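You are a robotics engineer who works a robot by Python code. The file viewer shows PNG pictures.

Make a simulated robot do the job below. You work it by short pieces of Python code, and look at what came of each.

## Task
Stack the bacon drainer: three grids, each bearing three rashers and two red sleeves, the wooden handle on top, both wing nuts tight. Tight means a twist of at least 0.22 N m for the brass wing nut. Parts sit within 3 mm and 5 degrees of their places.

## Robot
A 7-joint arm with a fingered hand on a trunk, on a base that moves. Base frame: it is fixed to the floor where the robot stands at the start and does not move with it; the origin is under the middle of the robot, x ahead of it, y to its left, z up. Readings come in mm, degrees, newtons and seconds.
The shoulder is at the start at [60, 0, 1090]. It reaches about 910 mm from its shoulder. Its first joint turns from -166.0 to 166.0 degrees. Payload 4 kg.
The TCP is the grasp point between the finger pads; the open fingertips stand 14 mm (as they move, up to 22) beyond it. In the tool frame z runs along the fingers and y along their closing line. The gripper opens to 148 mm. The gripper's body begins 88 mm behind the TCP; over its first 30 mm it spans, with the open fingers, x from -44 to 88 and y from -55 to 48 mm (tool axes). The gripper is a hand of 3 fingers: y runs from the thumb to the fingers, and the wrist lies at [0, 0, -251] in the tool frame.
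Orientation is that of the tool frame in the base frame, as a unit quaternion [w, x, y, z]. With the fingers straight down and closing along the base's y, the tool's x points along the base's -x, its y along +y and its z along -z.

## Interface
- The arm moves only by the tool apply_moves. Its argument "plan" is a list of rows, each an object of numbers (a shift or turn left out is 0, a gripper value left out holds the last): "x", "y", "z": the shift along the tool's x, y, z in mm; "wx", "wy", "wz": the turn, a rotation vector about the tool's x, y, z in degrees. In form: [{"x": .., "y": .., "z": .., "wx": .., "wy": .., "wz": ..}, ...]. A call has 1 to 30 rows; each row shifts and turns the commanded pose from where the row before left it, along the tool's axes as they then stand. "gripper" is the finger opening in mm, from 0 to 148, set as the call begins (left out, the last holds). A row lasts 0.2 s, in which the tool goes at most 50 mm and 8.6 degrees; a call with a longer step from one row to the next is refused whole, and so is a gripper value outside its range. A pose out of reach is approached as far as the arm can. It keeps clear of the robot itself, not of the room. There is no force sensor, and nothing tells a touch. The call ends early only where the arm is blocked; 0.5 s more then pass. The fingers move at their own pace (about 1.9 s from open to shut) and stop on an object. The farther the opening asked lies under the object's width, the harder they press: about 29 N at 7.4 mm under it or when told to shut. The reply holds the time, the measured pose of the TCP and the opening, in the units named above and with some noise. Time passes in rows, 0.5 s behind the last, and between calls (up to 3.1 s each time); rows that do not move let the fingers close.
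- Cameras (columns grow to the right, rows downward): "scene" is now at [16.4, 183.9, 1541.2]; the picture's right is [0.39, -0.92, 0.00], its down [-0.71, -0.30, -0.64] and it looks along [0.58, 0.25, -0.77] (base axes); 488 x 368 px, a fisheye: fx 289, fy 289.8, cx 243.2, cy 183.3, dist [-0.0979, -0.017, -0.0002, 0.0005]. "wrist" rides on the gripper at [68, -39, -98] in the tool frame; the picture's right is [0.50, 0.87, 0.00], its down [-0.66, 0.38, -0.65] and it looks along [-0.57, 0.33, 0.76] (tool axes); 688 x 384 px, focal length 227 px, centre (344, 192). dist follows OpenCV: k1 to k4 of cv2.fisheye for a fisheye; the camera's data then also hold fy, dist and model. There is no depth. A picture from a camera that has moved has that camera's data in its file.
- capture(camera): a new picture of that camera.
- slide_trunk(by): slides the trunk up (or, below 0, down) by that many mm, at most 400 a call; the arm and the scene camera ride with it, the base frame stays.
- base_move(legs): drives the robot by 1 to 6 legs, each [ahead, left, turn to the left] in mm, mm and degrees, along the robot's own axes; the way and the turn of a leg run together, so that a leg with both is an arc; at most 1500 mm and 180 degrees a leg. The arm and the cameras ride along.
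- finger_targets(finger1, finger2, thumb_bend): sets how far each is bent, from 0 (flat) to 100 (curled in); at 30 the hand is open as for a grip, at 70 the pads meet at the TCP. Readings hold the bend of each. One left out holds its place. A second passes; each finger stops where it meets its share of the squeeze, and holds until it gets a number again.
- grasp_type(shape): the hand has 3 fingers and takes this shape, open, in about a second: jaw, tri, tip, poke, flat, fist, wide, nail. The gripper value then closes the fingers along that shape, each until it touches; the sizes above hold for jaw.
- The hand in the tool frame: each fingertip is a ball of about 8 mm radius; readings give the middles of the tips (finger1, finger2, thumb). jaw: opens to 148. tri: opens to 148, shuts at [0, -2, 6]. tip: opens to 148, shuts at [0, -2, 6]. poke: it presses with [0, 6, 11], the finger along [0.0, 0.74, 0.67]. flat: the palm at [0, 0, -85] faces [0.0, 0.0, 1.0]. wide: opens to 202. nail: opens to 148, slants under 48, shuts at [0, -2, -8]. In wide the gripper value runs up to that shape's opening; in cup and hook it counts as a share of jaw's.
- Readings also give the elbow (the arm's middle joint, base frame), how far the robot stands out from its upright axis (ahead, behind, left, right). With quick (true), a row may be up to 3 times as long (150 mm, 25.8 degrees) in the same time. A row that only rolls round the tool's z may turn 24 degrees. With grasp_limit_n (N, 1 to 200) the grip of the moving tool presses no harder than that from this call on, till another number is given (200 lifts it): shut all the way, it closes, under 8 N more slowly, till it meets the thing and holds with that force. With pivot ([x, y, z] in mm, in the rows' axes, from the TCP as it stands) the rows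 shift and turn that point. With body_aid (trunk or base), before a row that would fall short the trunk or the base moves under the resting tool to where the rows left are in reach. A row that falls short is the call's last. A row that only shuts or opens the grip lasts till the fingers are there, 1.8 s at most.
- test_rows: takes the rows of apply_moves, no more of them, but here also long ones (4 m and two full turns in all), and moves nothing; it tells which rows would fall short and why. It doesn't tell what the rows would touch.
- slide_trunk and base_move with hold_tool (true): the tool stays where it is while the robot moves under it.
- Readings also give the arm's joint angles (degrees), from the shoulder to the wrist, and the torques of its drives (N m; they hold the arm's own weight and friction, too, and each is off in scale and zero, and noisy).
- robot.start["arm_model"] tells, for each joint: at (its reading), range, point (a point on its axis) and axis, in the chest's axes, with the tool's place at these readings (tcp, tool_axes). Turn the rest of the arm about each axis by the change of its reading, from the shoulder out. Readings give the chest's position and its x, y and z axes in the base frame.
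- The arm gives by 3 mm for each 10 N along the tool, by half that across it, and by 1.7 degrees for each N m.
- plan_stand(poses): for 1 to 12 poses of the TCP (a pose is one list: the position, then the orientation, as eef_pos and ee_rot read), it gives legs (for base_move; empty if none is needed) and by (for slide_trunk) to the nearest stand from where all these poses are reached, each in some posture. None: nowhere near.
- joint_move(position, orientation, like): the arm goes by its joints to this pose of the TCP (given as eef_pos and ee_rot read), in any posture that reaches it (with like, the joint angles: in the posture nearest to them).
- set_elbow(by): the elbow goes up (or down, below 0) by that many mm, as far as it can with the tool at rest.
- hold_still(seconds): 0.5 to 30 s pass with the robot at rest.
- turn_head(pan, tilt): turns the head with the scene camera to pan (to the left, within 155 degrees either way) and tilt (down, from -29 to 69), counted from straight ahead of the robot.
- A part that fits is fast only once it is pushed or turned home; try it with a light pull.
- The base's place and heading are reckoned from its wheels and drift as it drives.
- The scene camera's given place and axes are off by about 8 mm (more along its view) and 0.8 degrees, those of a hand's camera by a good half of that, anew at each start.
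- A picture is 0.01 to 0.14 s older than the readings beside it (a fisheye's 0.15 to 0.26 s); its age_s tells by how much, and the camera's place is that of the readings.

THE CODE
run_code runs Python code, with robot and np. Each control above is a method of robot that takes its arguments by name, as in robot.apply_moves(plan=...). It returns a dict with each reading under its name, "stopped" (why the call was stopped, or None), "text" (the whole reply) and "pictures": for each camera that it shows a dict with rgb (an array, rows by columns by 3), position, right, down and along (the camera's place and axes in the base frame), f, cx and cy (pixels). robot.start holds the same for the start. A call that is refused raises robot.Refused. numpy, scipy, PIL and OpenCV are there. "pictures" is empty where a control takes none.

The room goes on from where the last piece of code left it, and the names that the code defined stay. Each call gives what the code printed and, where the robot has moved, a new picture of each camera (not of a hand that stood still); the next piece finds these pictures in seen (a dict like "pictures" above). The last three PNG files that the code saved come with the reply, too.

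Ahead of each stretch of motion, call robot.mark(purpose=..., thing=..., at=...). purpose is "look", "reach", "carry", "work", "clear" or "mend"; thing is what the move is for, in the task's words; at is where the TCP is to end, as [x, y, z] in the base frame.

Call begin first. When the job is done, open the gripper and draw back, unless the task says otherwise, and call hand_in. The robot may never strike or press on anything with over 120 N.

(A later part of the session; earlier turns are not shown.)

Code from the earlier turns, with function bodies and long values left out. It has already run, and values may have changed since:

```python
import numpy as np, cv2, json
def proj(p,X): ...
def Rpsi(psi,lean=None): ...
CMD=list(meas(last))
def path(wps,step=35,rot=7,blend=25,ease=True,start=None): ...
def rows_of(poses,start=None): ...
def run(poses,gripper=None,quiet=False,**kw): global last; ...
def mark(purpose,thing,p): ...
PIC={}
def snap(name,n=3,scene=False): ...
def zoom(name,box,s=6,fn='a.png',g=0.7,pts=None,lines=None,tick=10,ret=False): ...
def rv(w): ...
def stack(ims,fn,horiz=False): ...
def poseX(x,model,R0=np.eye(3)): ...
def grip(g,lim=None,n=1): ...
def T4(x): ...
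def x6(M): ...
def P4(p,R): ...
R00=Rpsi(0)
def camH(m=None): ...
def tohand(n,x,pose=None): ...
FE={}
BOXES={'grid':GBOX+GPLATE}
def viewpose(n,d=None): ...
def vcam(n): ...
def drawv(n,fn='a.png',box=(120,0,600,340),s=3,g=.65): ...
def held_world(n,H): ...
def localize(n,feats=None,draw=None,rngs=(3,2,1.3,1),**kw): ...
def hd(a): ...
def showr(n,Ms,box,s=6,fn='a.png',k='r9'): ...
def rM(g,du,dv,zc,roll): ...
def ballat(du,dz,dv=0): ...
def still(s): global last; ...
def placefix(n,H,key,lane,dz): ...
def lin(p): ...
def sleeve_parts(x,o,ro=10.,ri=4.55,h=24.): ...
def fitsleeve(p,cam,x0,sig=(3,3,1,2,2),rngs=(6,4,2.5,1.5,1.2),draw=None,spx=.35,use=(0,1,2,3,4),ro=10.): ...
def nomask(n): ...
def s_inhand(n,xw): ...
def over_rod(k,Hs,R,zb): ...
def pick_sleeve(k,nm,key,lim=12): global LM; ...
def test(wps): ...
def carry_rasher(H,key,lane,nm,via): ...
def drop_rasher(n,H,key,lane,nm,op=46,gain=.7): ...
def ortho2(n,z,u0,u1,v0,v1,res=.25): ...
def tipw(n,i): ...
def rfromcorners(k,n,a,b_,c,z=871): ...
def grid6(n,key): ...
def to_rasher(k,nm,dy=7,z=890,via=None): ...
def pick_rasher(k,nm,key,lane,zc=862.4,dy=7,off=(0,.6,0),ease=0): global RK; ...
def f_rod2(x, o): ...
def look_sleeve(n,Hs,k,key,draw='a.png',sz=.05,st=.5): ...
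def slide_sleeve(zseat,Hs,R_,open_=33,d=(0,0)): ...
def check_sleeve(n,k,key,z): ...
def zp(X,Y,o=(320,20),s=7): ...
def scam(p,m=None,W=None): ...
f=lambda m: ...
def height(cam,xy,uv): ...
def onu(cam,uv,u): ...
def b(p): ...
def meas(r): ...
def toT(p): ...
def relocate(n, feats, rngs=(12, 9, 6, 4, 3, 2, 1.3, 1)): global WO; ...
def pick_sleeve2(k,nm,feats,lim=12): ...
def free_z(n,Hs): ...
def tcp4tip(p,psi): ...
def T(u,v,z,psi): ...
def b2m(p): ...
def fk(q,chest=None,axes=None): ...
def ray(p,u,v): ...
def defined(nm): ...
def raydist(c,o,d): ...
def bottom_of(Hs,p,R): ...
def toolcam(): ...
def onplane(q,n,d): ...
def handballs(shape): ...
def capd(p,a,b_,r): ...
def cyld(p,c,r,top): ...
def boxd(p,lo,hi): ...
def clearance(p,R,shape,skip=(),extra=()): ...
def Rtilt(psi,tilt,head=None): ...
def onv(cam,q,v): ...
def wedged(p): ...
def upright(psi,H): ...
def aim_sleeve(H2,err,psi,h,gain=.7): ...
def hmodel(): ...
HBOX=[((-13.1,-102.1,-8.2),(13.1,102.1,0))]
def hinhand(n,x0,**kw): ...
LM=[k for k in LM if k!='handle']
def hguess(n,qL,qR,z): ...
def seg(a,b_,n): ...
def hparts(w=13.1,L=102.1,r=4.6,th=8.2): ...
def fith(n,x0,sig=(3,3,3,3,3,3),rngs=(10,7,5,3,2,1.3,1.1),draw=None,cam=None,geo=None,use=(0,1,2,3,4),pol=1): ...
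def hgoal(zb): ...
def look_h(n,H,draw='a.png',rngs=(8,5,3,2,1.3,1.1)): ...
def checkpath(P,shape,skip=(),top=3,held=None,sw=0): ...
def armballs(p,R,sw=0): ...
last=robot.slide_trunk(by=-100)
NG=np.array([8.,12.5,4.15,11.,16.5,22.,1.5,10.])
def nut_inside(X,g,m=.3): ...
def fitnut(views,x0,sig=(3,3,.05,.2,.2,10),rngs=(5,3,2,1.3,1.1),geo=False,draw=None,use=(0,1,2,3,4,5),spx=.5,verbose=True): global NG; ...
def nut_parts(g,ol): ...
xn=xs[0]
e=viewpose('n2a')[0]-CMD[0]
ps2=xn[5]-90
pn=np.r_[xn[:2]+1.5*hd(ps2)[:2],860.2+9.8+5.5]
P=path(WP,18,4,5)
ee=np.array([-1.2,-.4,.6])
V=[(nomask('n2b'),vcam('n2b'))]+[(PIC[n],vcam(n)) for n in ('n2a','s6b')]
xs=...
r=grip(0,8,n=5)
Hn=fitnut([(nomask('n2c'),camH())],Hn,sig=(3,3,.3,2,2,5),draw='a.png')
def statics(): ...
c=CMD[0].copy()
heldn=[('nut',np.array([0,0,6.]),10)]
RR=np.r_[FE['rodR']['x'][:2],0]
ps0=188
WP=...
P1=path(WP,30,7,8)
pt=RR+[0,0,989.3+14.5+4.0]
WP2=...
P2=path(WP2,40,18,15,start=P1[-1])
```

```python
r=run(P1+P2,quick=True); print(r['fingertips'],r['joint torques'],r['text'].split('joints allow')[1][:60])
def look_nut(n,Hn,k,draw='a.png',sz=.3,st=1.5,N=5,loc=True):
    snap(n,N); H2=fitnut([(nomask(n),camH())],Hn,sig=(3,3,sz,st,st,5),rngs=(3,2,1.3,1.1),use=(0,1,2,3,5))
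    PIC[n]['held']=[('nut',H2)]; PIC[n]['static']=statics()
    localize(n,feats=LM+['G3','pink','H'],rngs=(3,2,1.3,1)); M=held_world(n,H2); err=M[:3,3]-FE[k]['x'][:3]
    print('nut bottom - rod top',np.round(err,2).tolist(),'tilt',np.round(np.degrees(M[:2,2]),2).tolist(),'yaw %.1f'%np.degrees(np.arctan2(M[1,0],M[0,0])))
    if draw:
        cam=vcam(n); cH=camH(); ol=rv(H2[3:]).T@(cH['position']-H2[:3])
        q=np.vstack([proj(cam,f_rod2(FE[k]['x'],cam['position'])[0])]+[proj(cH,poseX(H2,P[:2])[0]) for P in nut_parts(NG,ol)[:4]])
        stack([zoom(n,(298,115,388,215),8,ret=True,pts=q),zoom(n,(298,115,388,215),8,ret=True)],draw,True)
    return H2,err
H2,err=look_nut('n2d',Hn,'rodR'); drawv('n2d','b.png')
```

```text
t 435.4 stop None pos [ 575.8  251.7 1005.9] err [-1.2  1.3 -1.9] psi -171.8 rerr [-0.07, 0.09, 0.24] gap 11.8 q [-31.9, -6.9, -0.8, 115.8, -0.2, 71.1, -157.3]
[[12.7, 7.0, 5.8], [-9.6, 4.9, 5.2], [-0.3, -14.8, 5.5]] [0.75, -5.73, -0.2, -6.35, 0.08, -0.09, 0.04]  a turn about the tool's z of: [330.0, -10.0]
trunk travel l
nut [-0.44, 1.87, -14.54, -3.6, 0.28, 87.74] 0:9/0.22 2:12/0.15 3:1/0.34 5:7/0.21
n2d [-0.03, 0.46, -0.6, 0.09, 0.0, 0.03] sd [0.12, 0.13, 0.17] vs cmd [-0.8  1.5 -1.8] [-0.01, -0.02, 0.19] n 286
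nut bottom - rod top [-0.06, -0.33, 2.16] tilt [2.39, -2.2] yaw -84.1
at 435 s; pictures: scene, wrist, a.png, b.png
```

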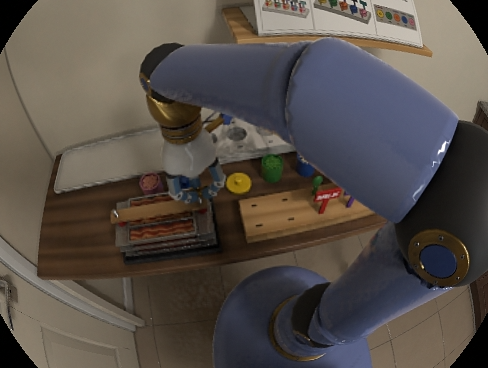

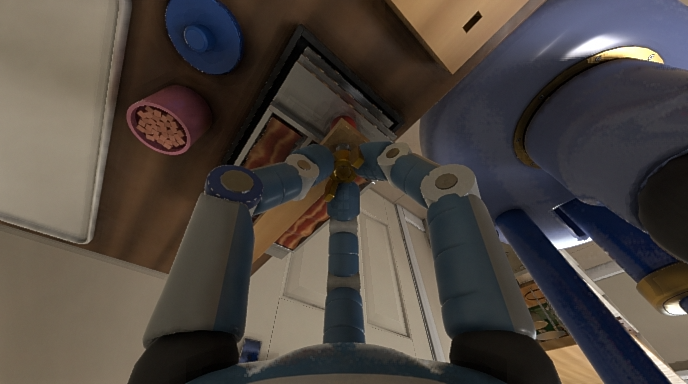

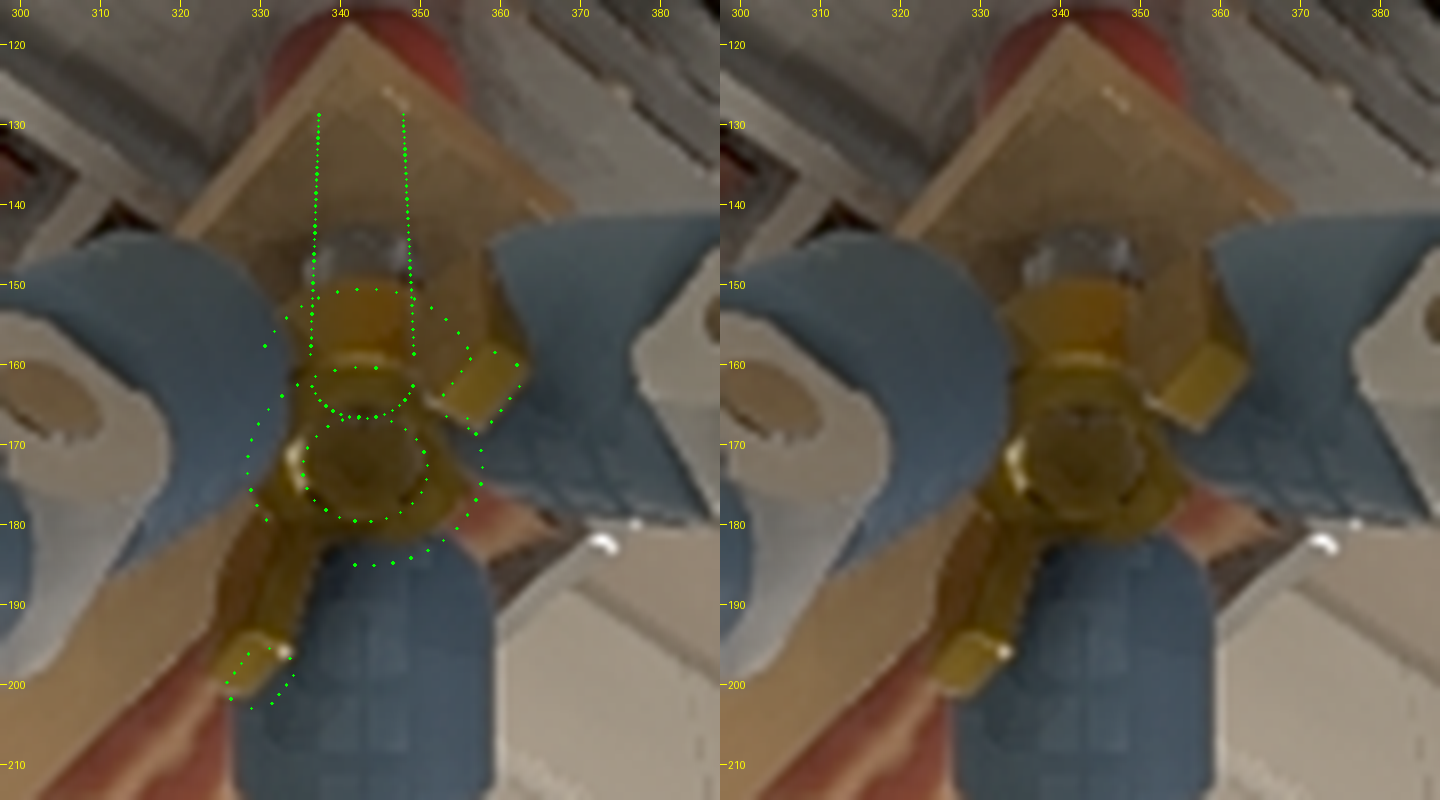

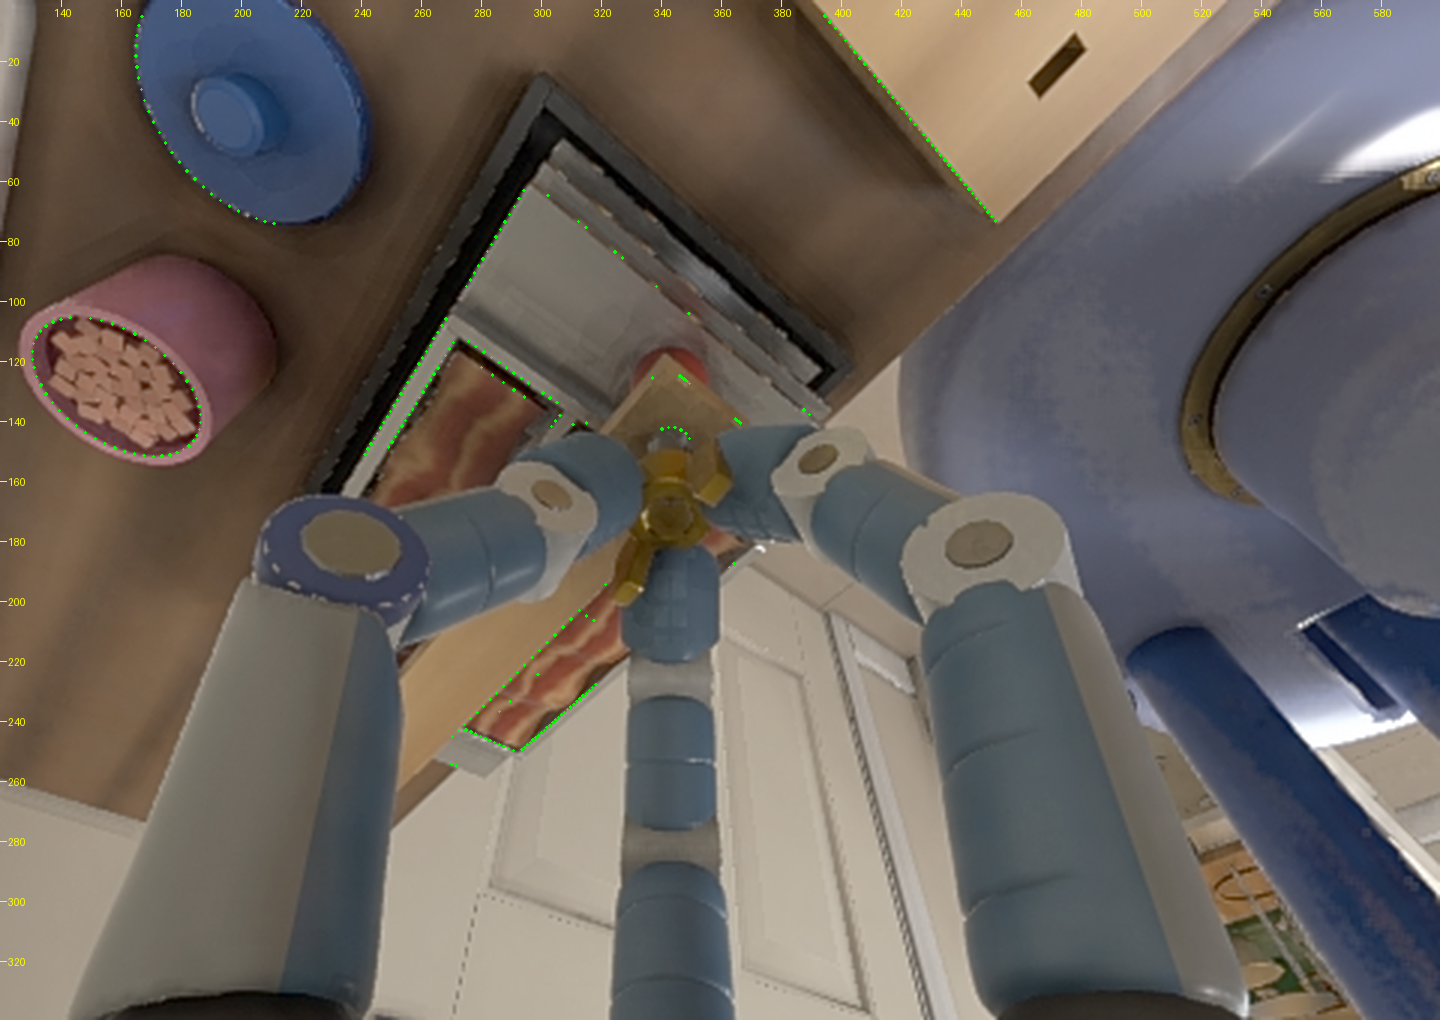

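```python
_np1=nut_parts
def nut_parts(g,ol): return [(X,T_,0) for X,T_,pol in _np1(g,ol)]
for z0,dxy in ((-14.5,(-1.2,2.3)),(-16,(-.6,1.3)),(-17.5,(0,.3))):
    fitnut([(nomask('n2d'),camH())],[*dxy,z0,0,0,88],sig=(3,3,.05,3,3,5),rngs=(2,1.5,1.2,1.1),use=(0,1,2,3,5))
Hf=fitnut([(nomask('n2d'),camH())],[-.6,1.3,-16,0,0,88],sig=(3,3,5,3,3,5),rngs=(2,1.5,1.2,1.1),use=(0,1,2,3,5),draw='a.png')
fitnut([(nomask('n2c'),camH())],Hn,sig=(3,3,5,3,3,5),rngs=(2,1.5,1.2,1.1),use=(0,1,2,3,5))
print(last['text'])
```

```text
nut [-1.27, 3.02, -14.5, -2.17, -0.54, 85.61] 0:14/0.25 1:9/0.35 2:24/0.13 3:8/0.50 5:7/0.49
nut [-0.9, 2.02, -16.0, -1.6, -0.17, 85.6] 0:14/0.29 1:10/0.30 2:22/0.10 3:7/0.18 5:8/0.30
nut [-0.51, 1.07, -17.5, -1.16, 0.35, 85.48] 0:15/0.34 1:9/0.25 2:21/0.12 3:8/0.08 5:9/0.28
nut [-0.71, 1.54, -16.79, -1.18, -0.03, 85.58] 0:15/0.35 1:9/0.25 2:21/0.10 3:8/0.12 5:9/0.26
nut [-0.39, 0.36, -14.12, -0.51, -0.13, 88.29] 0:20/0.41 1:22/0.12 2:23/0.10 3:3/0.14 5:11/0.30
t: 435.4
eef_pos: [428.7, 460.4, 1005.9]
ee_rot: [0.001, 0.873, -0.488, 0.0]
finger_gap: 11.8
shape: jaw
bend: [66.0, 69.0, 67.0]
fingertips: [[12.7, 7.0, 5.8], [-9.6, 4.9, 5.2], [-0.3, -14.8, 5.5]]
joint angles: [-31.9, -6.9, -0.8, 115.8, -0.2, 71.1, -157.3]
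joint torques: [0.75, -5.73, -0.2, -6.35, 0.08, -0.09, 0.04]
elbow: [244.3, 201.3, 1328.6]
joints allow a turn about the tool's z of: [330.0, -10.0]
trunk travel left (down, up): [-424.0, 166.0]
robot x, y, heading: [189.1, 181.4, 23.0]
stands out: [399.0, 345.0, 324.0, 319.0]
chest position: [188.3, 182.8, 989.7]
chest axes: [[0.9196, 0.3928, 0.0001], [-0.3928, 0.9196, -0.0001], [-0.0001, 0.0, 1.0]]
head pan, tilt: [-12.0, 55.0]
at 435 s; pictures: a.png
```

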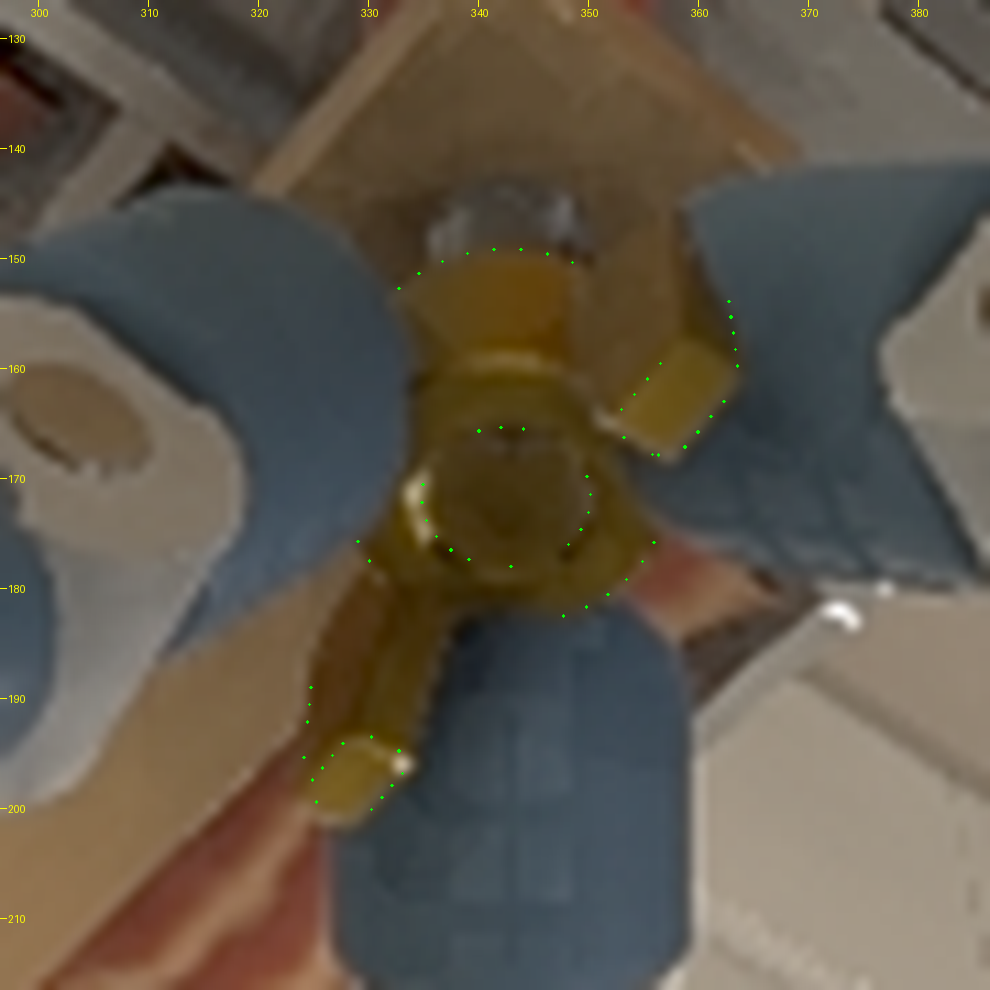

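```python
c=CMD[0].copy(); R_=CMD[1]
r=run([(c+[0,0,-1.2],R_),(c+[0,0,-2.5],R_)]); print(r['fingertips'],r['joint torques'])
H2,err=look_nut('n2e',Hf,'rodR',sz=3,st=3)
```

```text
t 436.0 stop None pos [ 574.4  251.1 1005.3] err [-2.6  0.7  0. ] psi -171.9 rerr [-0.02, -0.16, 0.09] gap 11.8 q [-31.8, -6.9, -0.9, 116.2, -0.1, 70.7, -157.2]
[[14.1, 6.5, 6.0], [-8.9, 5.1, 5.2], [-0.3, -14.8, 5.5]] [-0.13, -4.62, 0.38, -6.25, 0.05, 0.02, 0.06]
nut [-0.62, 1.03, -16.99, -2.05, 0.99, 85.34] 0:17/0.40 1:9/0.20 2:21/0.12 3:8/0.22 5:8/0.22
n2e [0.29, -0.02, -0.55, 0.02, 0.02, -0.08] sd [0.12, 0.14, 0.18] vs cmd [-0.8  0.8 -0.8] [0.04, -0.07, 0.01] n 274
nut bottom - rod top [0.03, -0.08, -1.84] tilt [0.8, -1.92] yaw -86.7
at 436 s; pictures: scene, wrist, a.png
```

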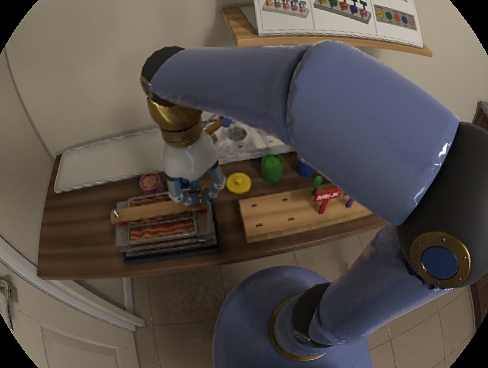

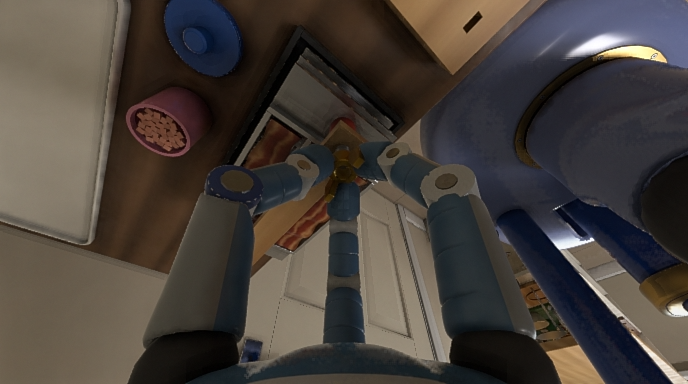

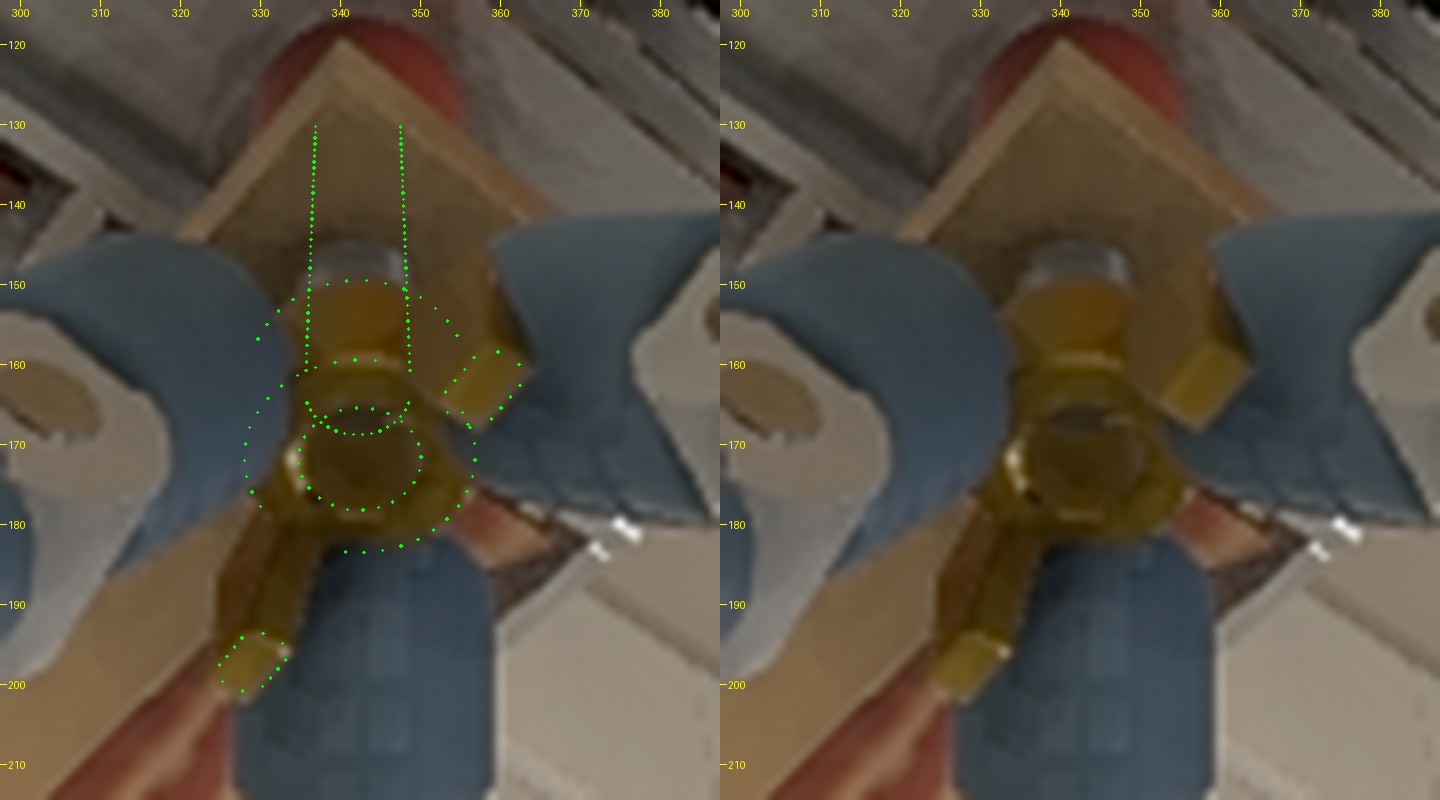

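```python
c=CMD[0].copy()
r=run([(c+[0,0,-1],R_),(c+[0,0,-2],R_)]); print(r['fingertips'],r['joint torques'])
H2,err=look_nut('n2f',H2,'rodR',sz=3,st=3)
```

```text
t 436.8 stop None pos [ 576.2  250.9 1003.8] err [-0.8  0.5  0.5] psi -171.9 rerr [0.05, -0.25, 0.09] gap 12.2 q [-31.7, -7.1, -0.9, 116.5, -0.1, 70.4, -157.3]
[[14.1, 6.5, 6.0], [-8.9, 5.1, 5.2], [-0.3, -14.8, 5.5]] [-0.25, -4.46, 0.48, -4.46, 0.02, 0.31, 0.05]
nut [-0.65, 0.57, -16.01, -6.54, 4.09, 85.06] 0:16/0.21 1:12/0.32 2:18/0.07 3:7/0.08 5:10/0.21
n2f [-0.2, 0.1, -0.41, 0.03, 0.04, -0.04] sd [0.12, 0.15, 0.19] vs cmd [-0.7  0.3  0.2] [0.09, -0.15, -0.01] n 268
nut bottom - rod top [0.05, -0.16, -1.79] tilt [2.08, -6.73] yaw -86.9
at 437 s; pictures: scene, wrist, a.png
```

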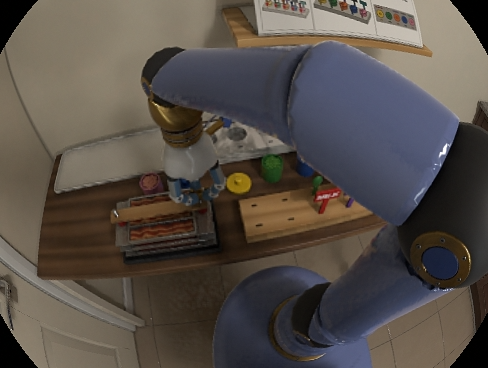

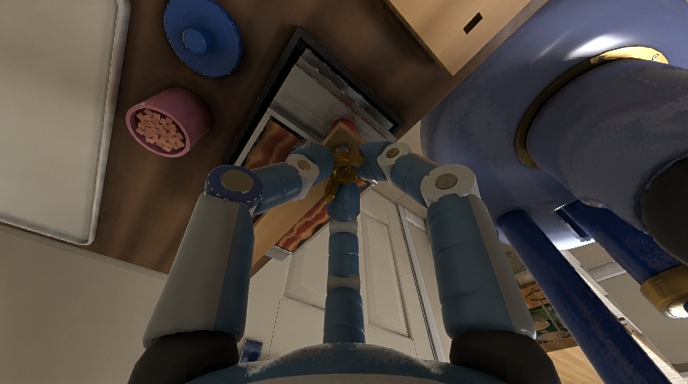

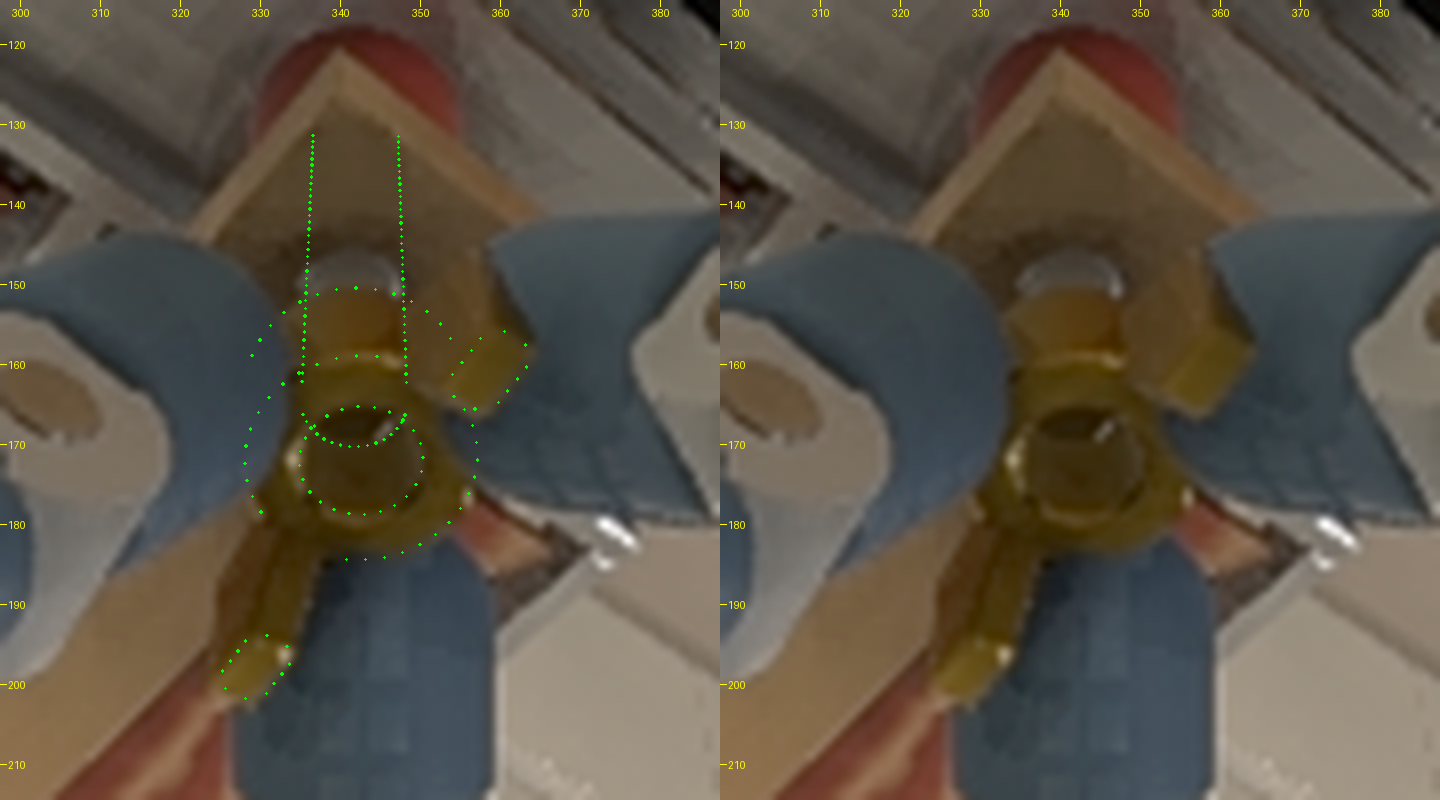

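```python
c=CMD[0].copy()
r=run([(c+[-.15,.5,.6],R_),(c+[-.3,.9,1.0],R_)]); print(r['fingertips'],r['joint torques'])
H2,err=look_nut('n2g',H2,'rodR',sz=3,st=3)
```

```text
t 437.5 stop None pos [ 574.6  251.1 1004.5] err [-2.  -0.2  0.2] psi -171.9 rerr [-0.02, -0.16, 0.09] gap 12.1 q [-31.8, -6.9, -0.8, 116.3, -0.1, 70.5, -157.1]
[[14.1, 6.5, 6.0], [-8.9, 5.1, 5.2], [-0.3, -14.8, 5.5]] [-0.4, -4.0, 0.79, -5.7, 0.36, -0.06, 0.05]
nut [-0.42, 1.02, -16.4, -4.54, 1.71, 85.6] 0:18/0.19 1:13/0.28 2:19/0.14 3:8/0.11 5:10/0.26
n2g [0.61, 0.32, -0.7, 0.06, -0.01, -0.06] sd [0.12, 0.15, 0.18] vs cmd [-0.6 -0.  -0.6] [0.09, -0.12, -0.04] n 298
nut bottom - rod top [-0.36, -0.06, -1.99] tilt [2.1, -3.91] yaw -86.4
at 437 s; pictures: scene, wrist, a.png
```

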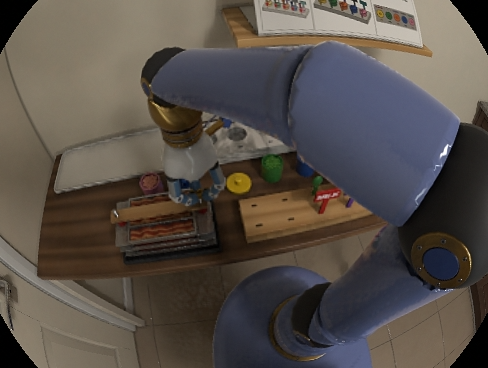

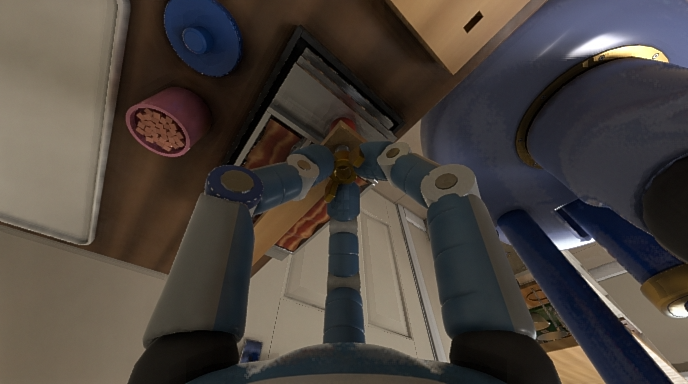

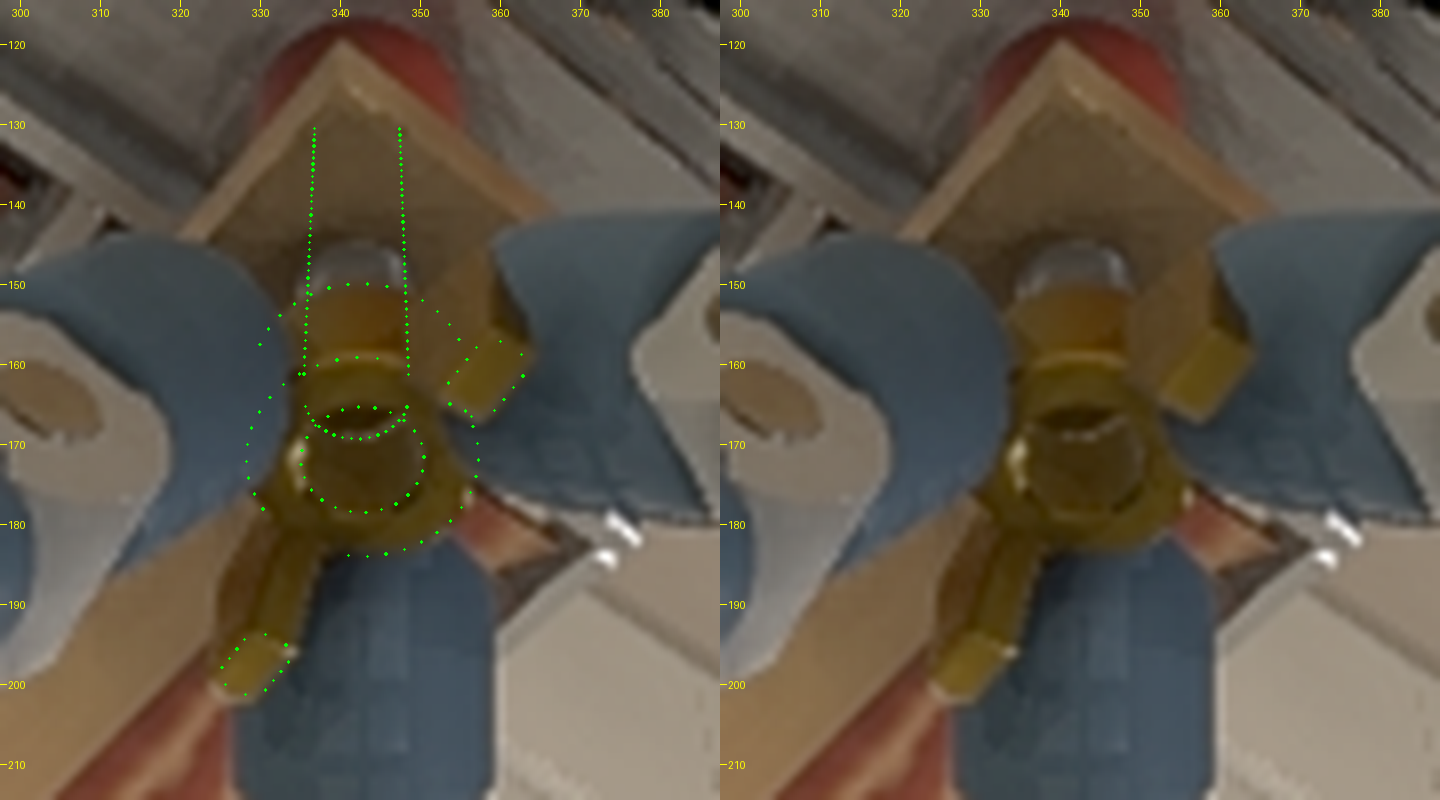

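```python
def psi_of(R): return np.degrees(np.arctan2(R[1,1],R[0,1]))
def turn(ang,dz,piv=(0,0),shift=(0,0,0),step=20,ease=True,**kw):
    # turn the hand about the upright axis through the hand point piv (hand frame u,v), sinking by dz
    c,R0=CMD[0].copy(),CMD[1].copy(); a0=c+(R0@R00.T)@np.r_[piv,0]; L=abs(ang)/step
    n=int(np.ceil(L+(.9 if ease else 0))); w=np.ones(n)
    if ease and n>2: w[0]=.6; w[-1]=.5
    P=[]
    for t in np.cumsum(w)/w.sum():
        Rz=rv([0,0,ang*t]); P.append((a0+Rz@(c-a0)+[0,0,dz*t]+np.array(shift)*min(1,t*3),Rz@R0))
    try: return run(P,**kw)
    except robot.Refused as e:
        print('refused:',str(e)[:160]); return run(P,quick=True,**kw)
mark('work','brass wing nut',CMD[0]-[0,0,1.3])
r=turn(-100,-.35,piv=(-.1,1.6),shift=(0,.6,0),step=15); print(r['fingertips'],r['joint torques'])
H2,err=look_nut('n2h',H2,'rodR',sz=3,st=4)
```

```text
t 439.4 stop None pos [ 577.6  251.1 1003.5] err [-1.   0.8 -0.4] psi 87.6 rerr [0.15, -0.39, -0.37] gap 11.7 q [-24.1, -7.0, 6.0, 116.5, 0.8, 70.0, -58.1]
[[12.9, 8.6, 5.5], [-9.8, 6.9, 5.4], [0.5, -14.1, 6.2]] [0.74, -5.29, -0.31, -5.52, -0.02, 0.5, 0.02]
nut [0.27, 0.11, -16.82, -5.56, 1.84, 84.44] 0:14/0.12 1:14/0.47 2:14/0.29 3:7/0.26 5:9/0.31
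n2h [-0.57, 0.55, -1.15, -0.03, -0.05, 0.02] sd [0.08, 0.13, 0.13] vs cmd [-1.   0.5 -1.2] [0.06, -0.34, -0.23] n 608
nut bottom - rod top [0.63, 0.72, -3.38] tilt [-5.3, -2.03] yaw 172.2
at 439 s; pictures: scene, wrist, a.png
```

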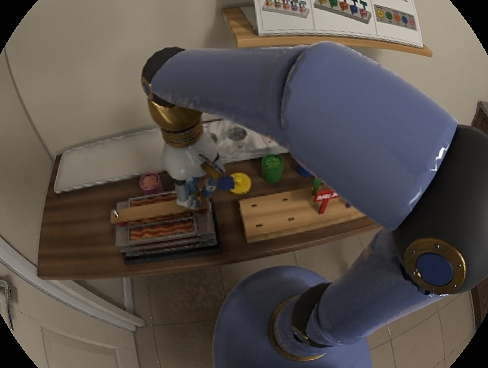

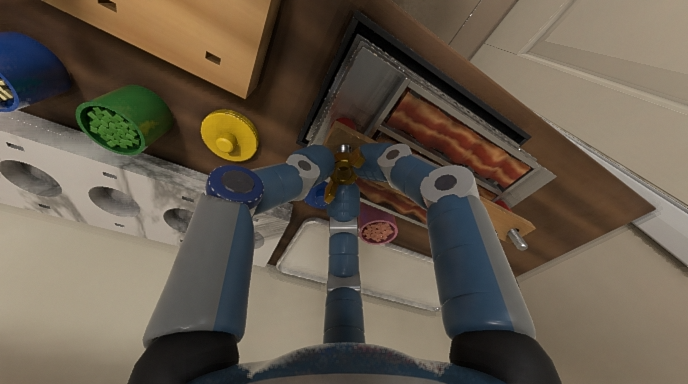

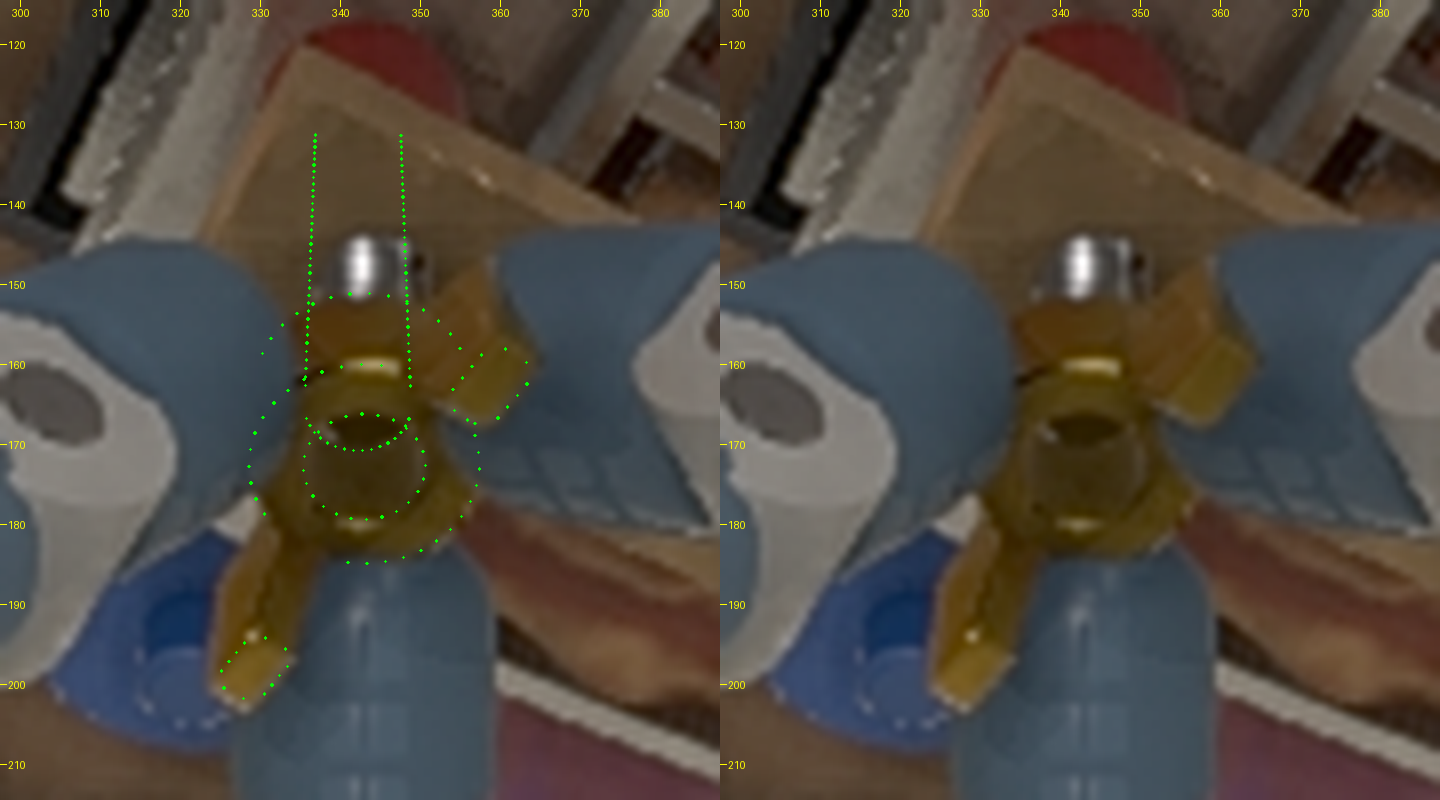

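```python
def precess(H,ang,dz,step=14,lev=1.,shift=(0,0,0),nlev=3,**kw):
    # turn the held nut about the upright through its bottom centre, levelling it in the first rows
    c,R0=CMD[0].copy(),CMD[1].copy(); Rh=R0@R00.T; a0=c+Rh@H[:3]; a=Rh@rv(H[3:])@[0,0,1.]
    ax=np.cross(a,[0,0,1.]); ax*=lev*np.degrees(np.arcsin(np.linalg.norm(ax)))/max(np.linalg.norm(ax),1e-9)
    n=int(np.ceil(abs(ang)/step+.9))+1; w=np.ones(n); w[0]=.15; w[1]=.5; w[-1]=.5; P=[]
    for i,t in enumerate(np.cumsum(w)/w.sum()):
        k=min(1,(i+1)/nlev); Q=rv([0,0,ang*t])@rv(ax*k); P.append((a0+Q@(c-a0)+[0,0,dz*t]+np.array(shift)*k,Q@R0))
    return run(P,quick=True,**kw)
Hc=H2.copy(); Hc[:3]=[-.3,.8,-16.0]
r=precess(Hc,-100,-.35); print(r['fingertips'],r['joint torques'])
H2,err=look_nut('n2i',H2,'rodR',sz=1,st=4)
```

```text
t 441.7 stop None pos [ 576.3  249.4 1002.8] err [-1.9  1.6 -0.7] psi -12.2 rerr [0.04, -0.05, -0.3] gap 11.6 q [-16.8, -8.2, 8.4, 117.9, 6.8, 69.1, 34.9]
[[12.9, 8.6, 5.5], [-9.8, 6.9, 5.4], [0.5, -14.1, 6.2]] [-0.13, -5.27, 0.49, -5.81, 0.61, 0.43, -0.01]
nut [1.01, 0.23, -16.8, -6.28, -0.33, 84.44] 0:16/0.22 1:10/0.41 2:20/0.23 3:6/0.19 5:11/0.14
n2i [-0.52, -0.29, -0.13, -0.0, 0.05, -0.01] sd [0.08, 0.14, 0.17] vs cmd [-2.   0.3 -0.8] [0.02, -0.0, -0.25] n 506
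nut bottom - rod top [-0.04, -0.73, -3.39] tilt [-2.04, -0.44] yaw 72.2
at 442 s; pictures: scene, wrist, a.png
```

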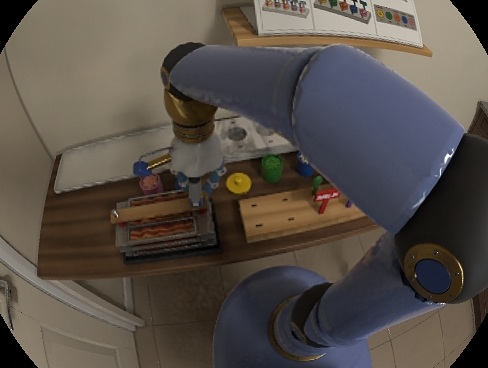

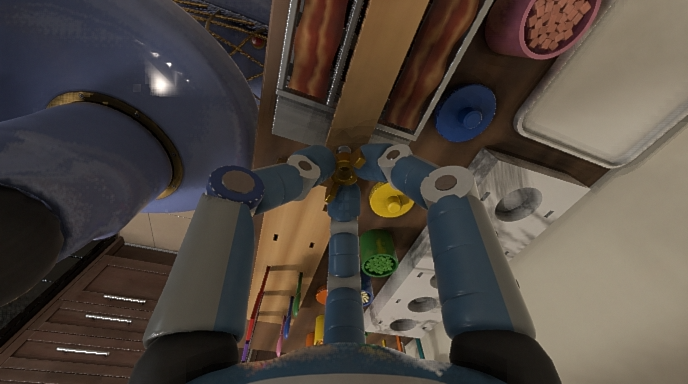

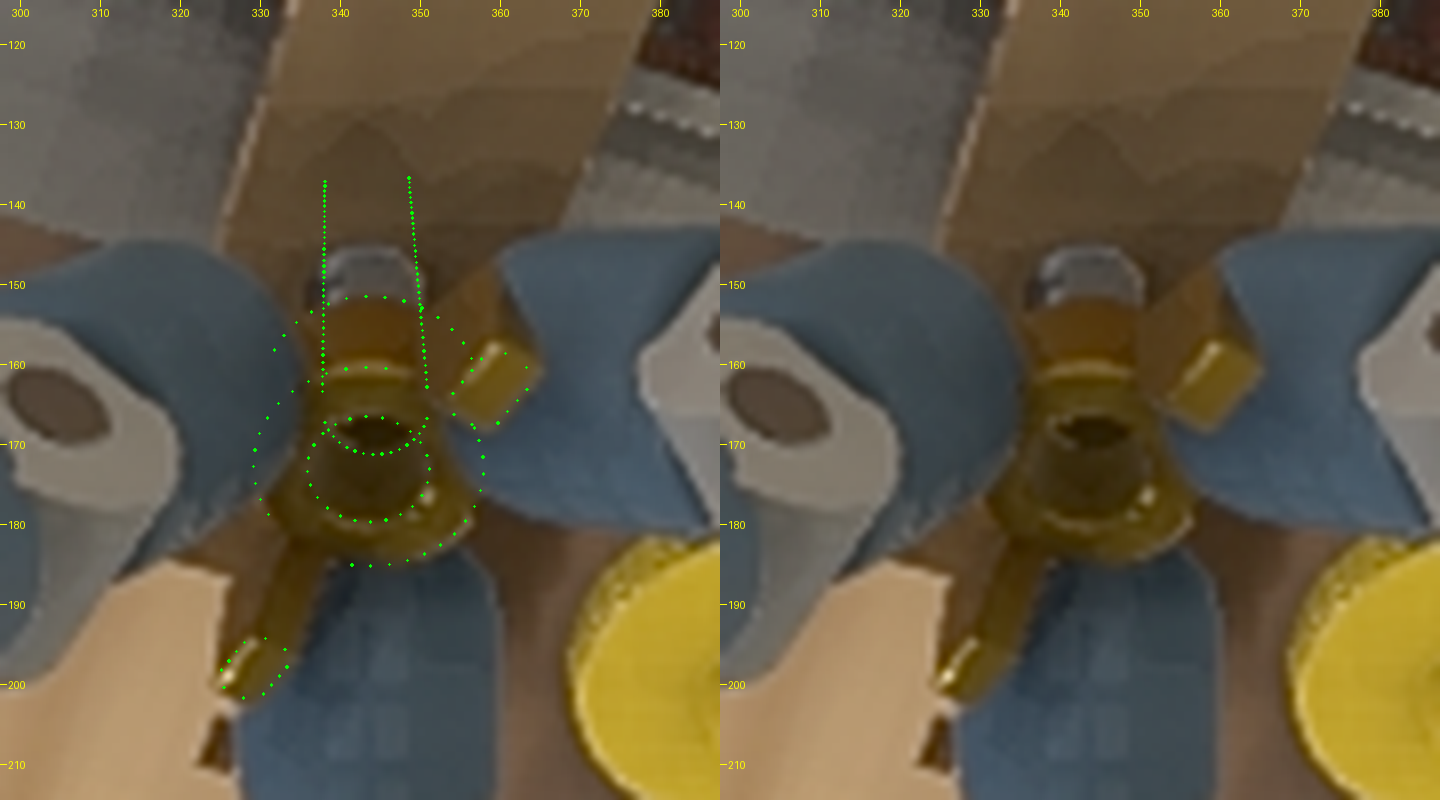

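```python
Hc=H2.copy(); Hc[:3]=[.6,.9,-16.0]
r=precess(Hc,-122,-.45,lev=.6,step=18); print(r['fingertips'],r['joint torques'])
H2,err=look_nut('n2j',H2,'rodR',sz=1,st=4)
```

```text
t 443.9 stop None pos [ 574.4  252.7 1003.4] err [-2.6  1.5  0.4] psi -134.0 rerr [0.09, 0.04, -0.04] gap 11.6 q [-5.7, -11.2, 24.5, 119.6, 1.5, 66.2, 163.2]
[[12.9, 8.6, 5.5], [-9.8, 6.9, 5.4], [0.5, -14.1, 6.2]] [0.47, -3.54, -0.41, -7.35, -0.09, -0.27, 0.0]
nut [0.47, 0.32, -16.57, -4.54, 2.56, 83.42] 0:15/0.32 1:12/0.34 2:22/0.29 3:6/0.16 5:6/0.26
n2j [-0.37, 0.23, -0.86, -0.02, 0.01, 0.06] sd [0.11, 0.15, 0.14] vs cmd [-1.9  0.6 -0.1] [0.02, -0.0, 0.03] n 581
nut bottom - rod top [-0.46, 0.69, -2.92] tilt [-1.39, -1.86] yaw -50.4
at 444 s; pictures: scene, wrist, a.png
```

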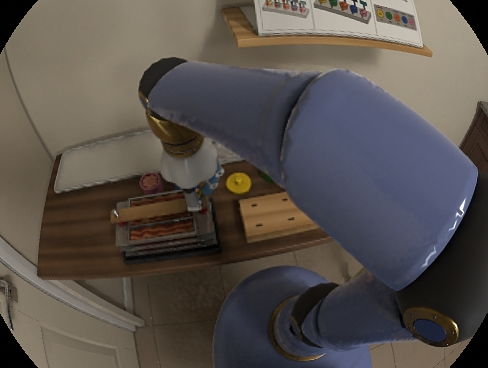

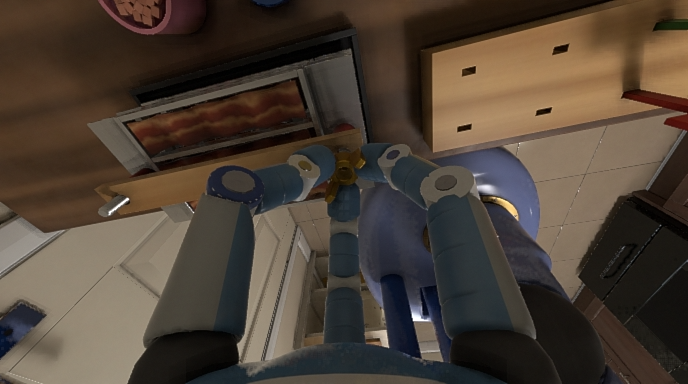

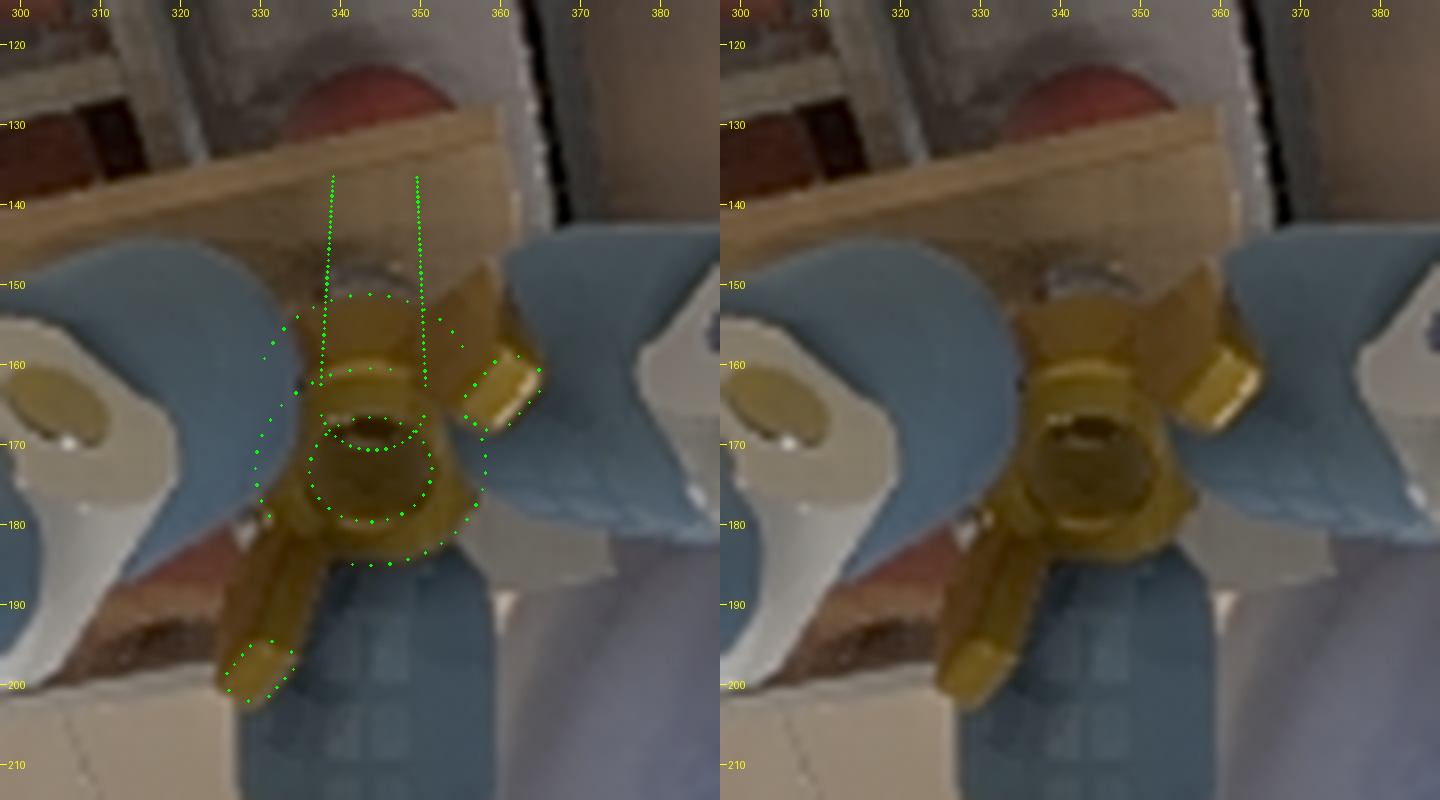

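```python
c=CMD[0].copy(); R_=CMD[1]; print(last['joint torques'])
r=run([(c+[0,0,1.5],R_),(c+[0,0,3.2],R_)]); print(r['fingertips'],r['joint torques'])
H3,err=look_nut('n2k',H2,'rodR',sz=1,st=4)
```

```text
[0.47, -3.54, -0.41, -7.35, -0.09, -0.27, 0.0]
t 444.7 stop None pos [ 573.6  251.4 1006.5] err [-3.3  0.2  0.3] psi -133.7 rerr [-0.08, 0.01, 0.18] gap 11.6 q [-5.6, -11.4, 24.3, 119.2, 1.6, 66.8, 162.8]
[[12.9, 8.6, 5.5], [-9.8, 6.9, 5.4], [0.5, -14.1, 6.2]] [0.49, -3.88, -0.81, -6.36, 0.03, -0.04, -0.02]
nut [0.01, 0.53, -16.08, -3.7, 3.02, 83.59] 0:8/0.35 1:12/0.33 2:23/0.20 3:7/0.17 5:8/0.27
n2k [0.74, 0.41, -0.76, 0.01, -0.03, 0.01] sd [0.11, 0.14, 0.15] vs cmd [-1.4  0.1 -0.5] [0.0, -0.03, 0.15] n 569
nut bottom - rod top [0.51, 0.41, 0.41] tilt [-2.2, -2.24] yaw -50.2
at 445 s; pictures: scene, wrist, a.png
```

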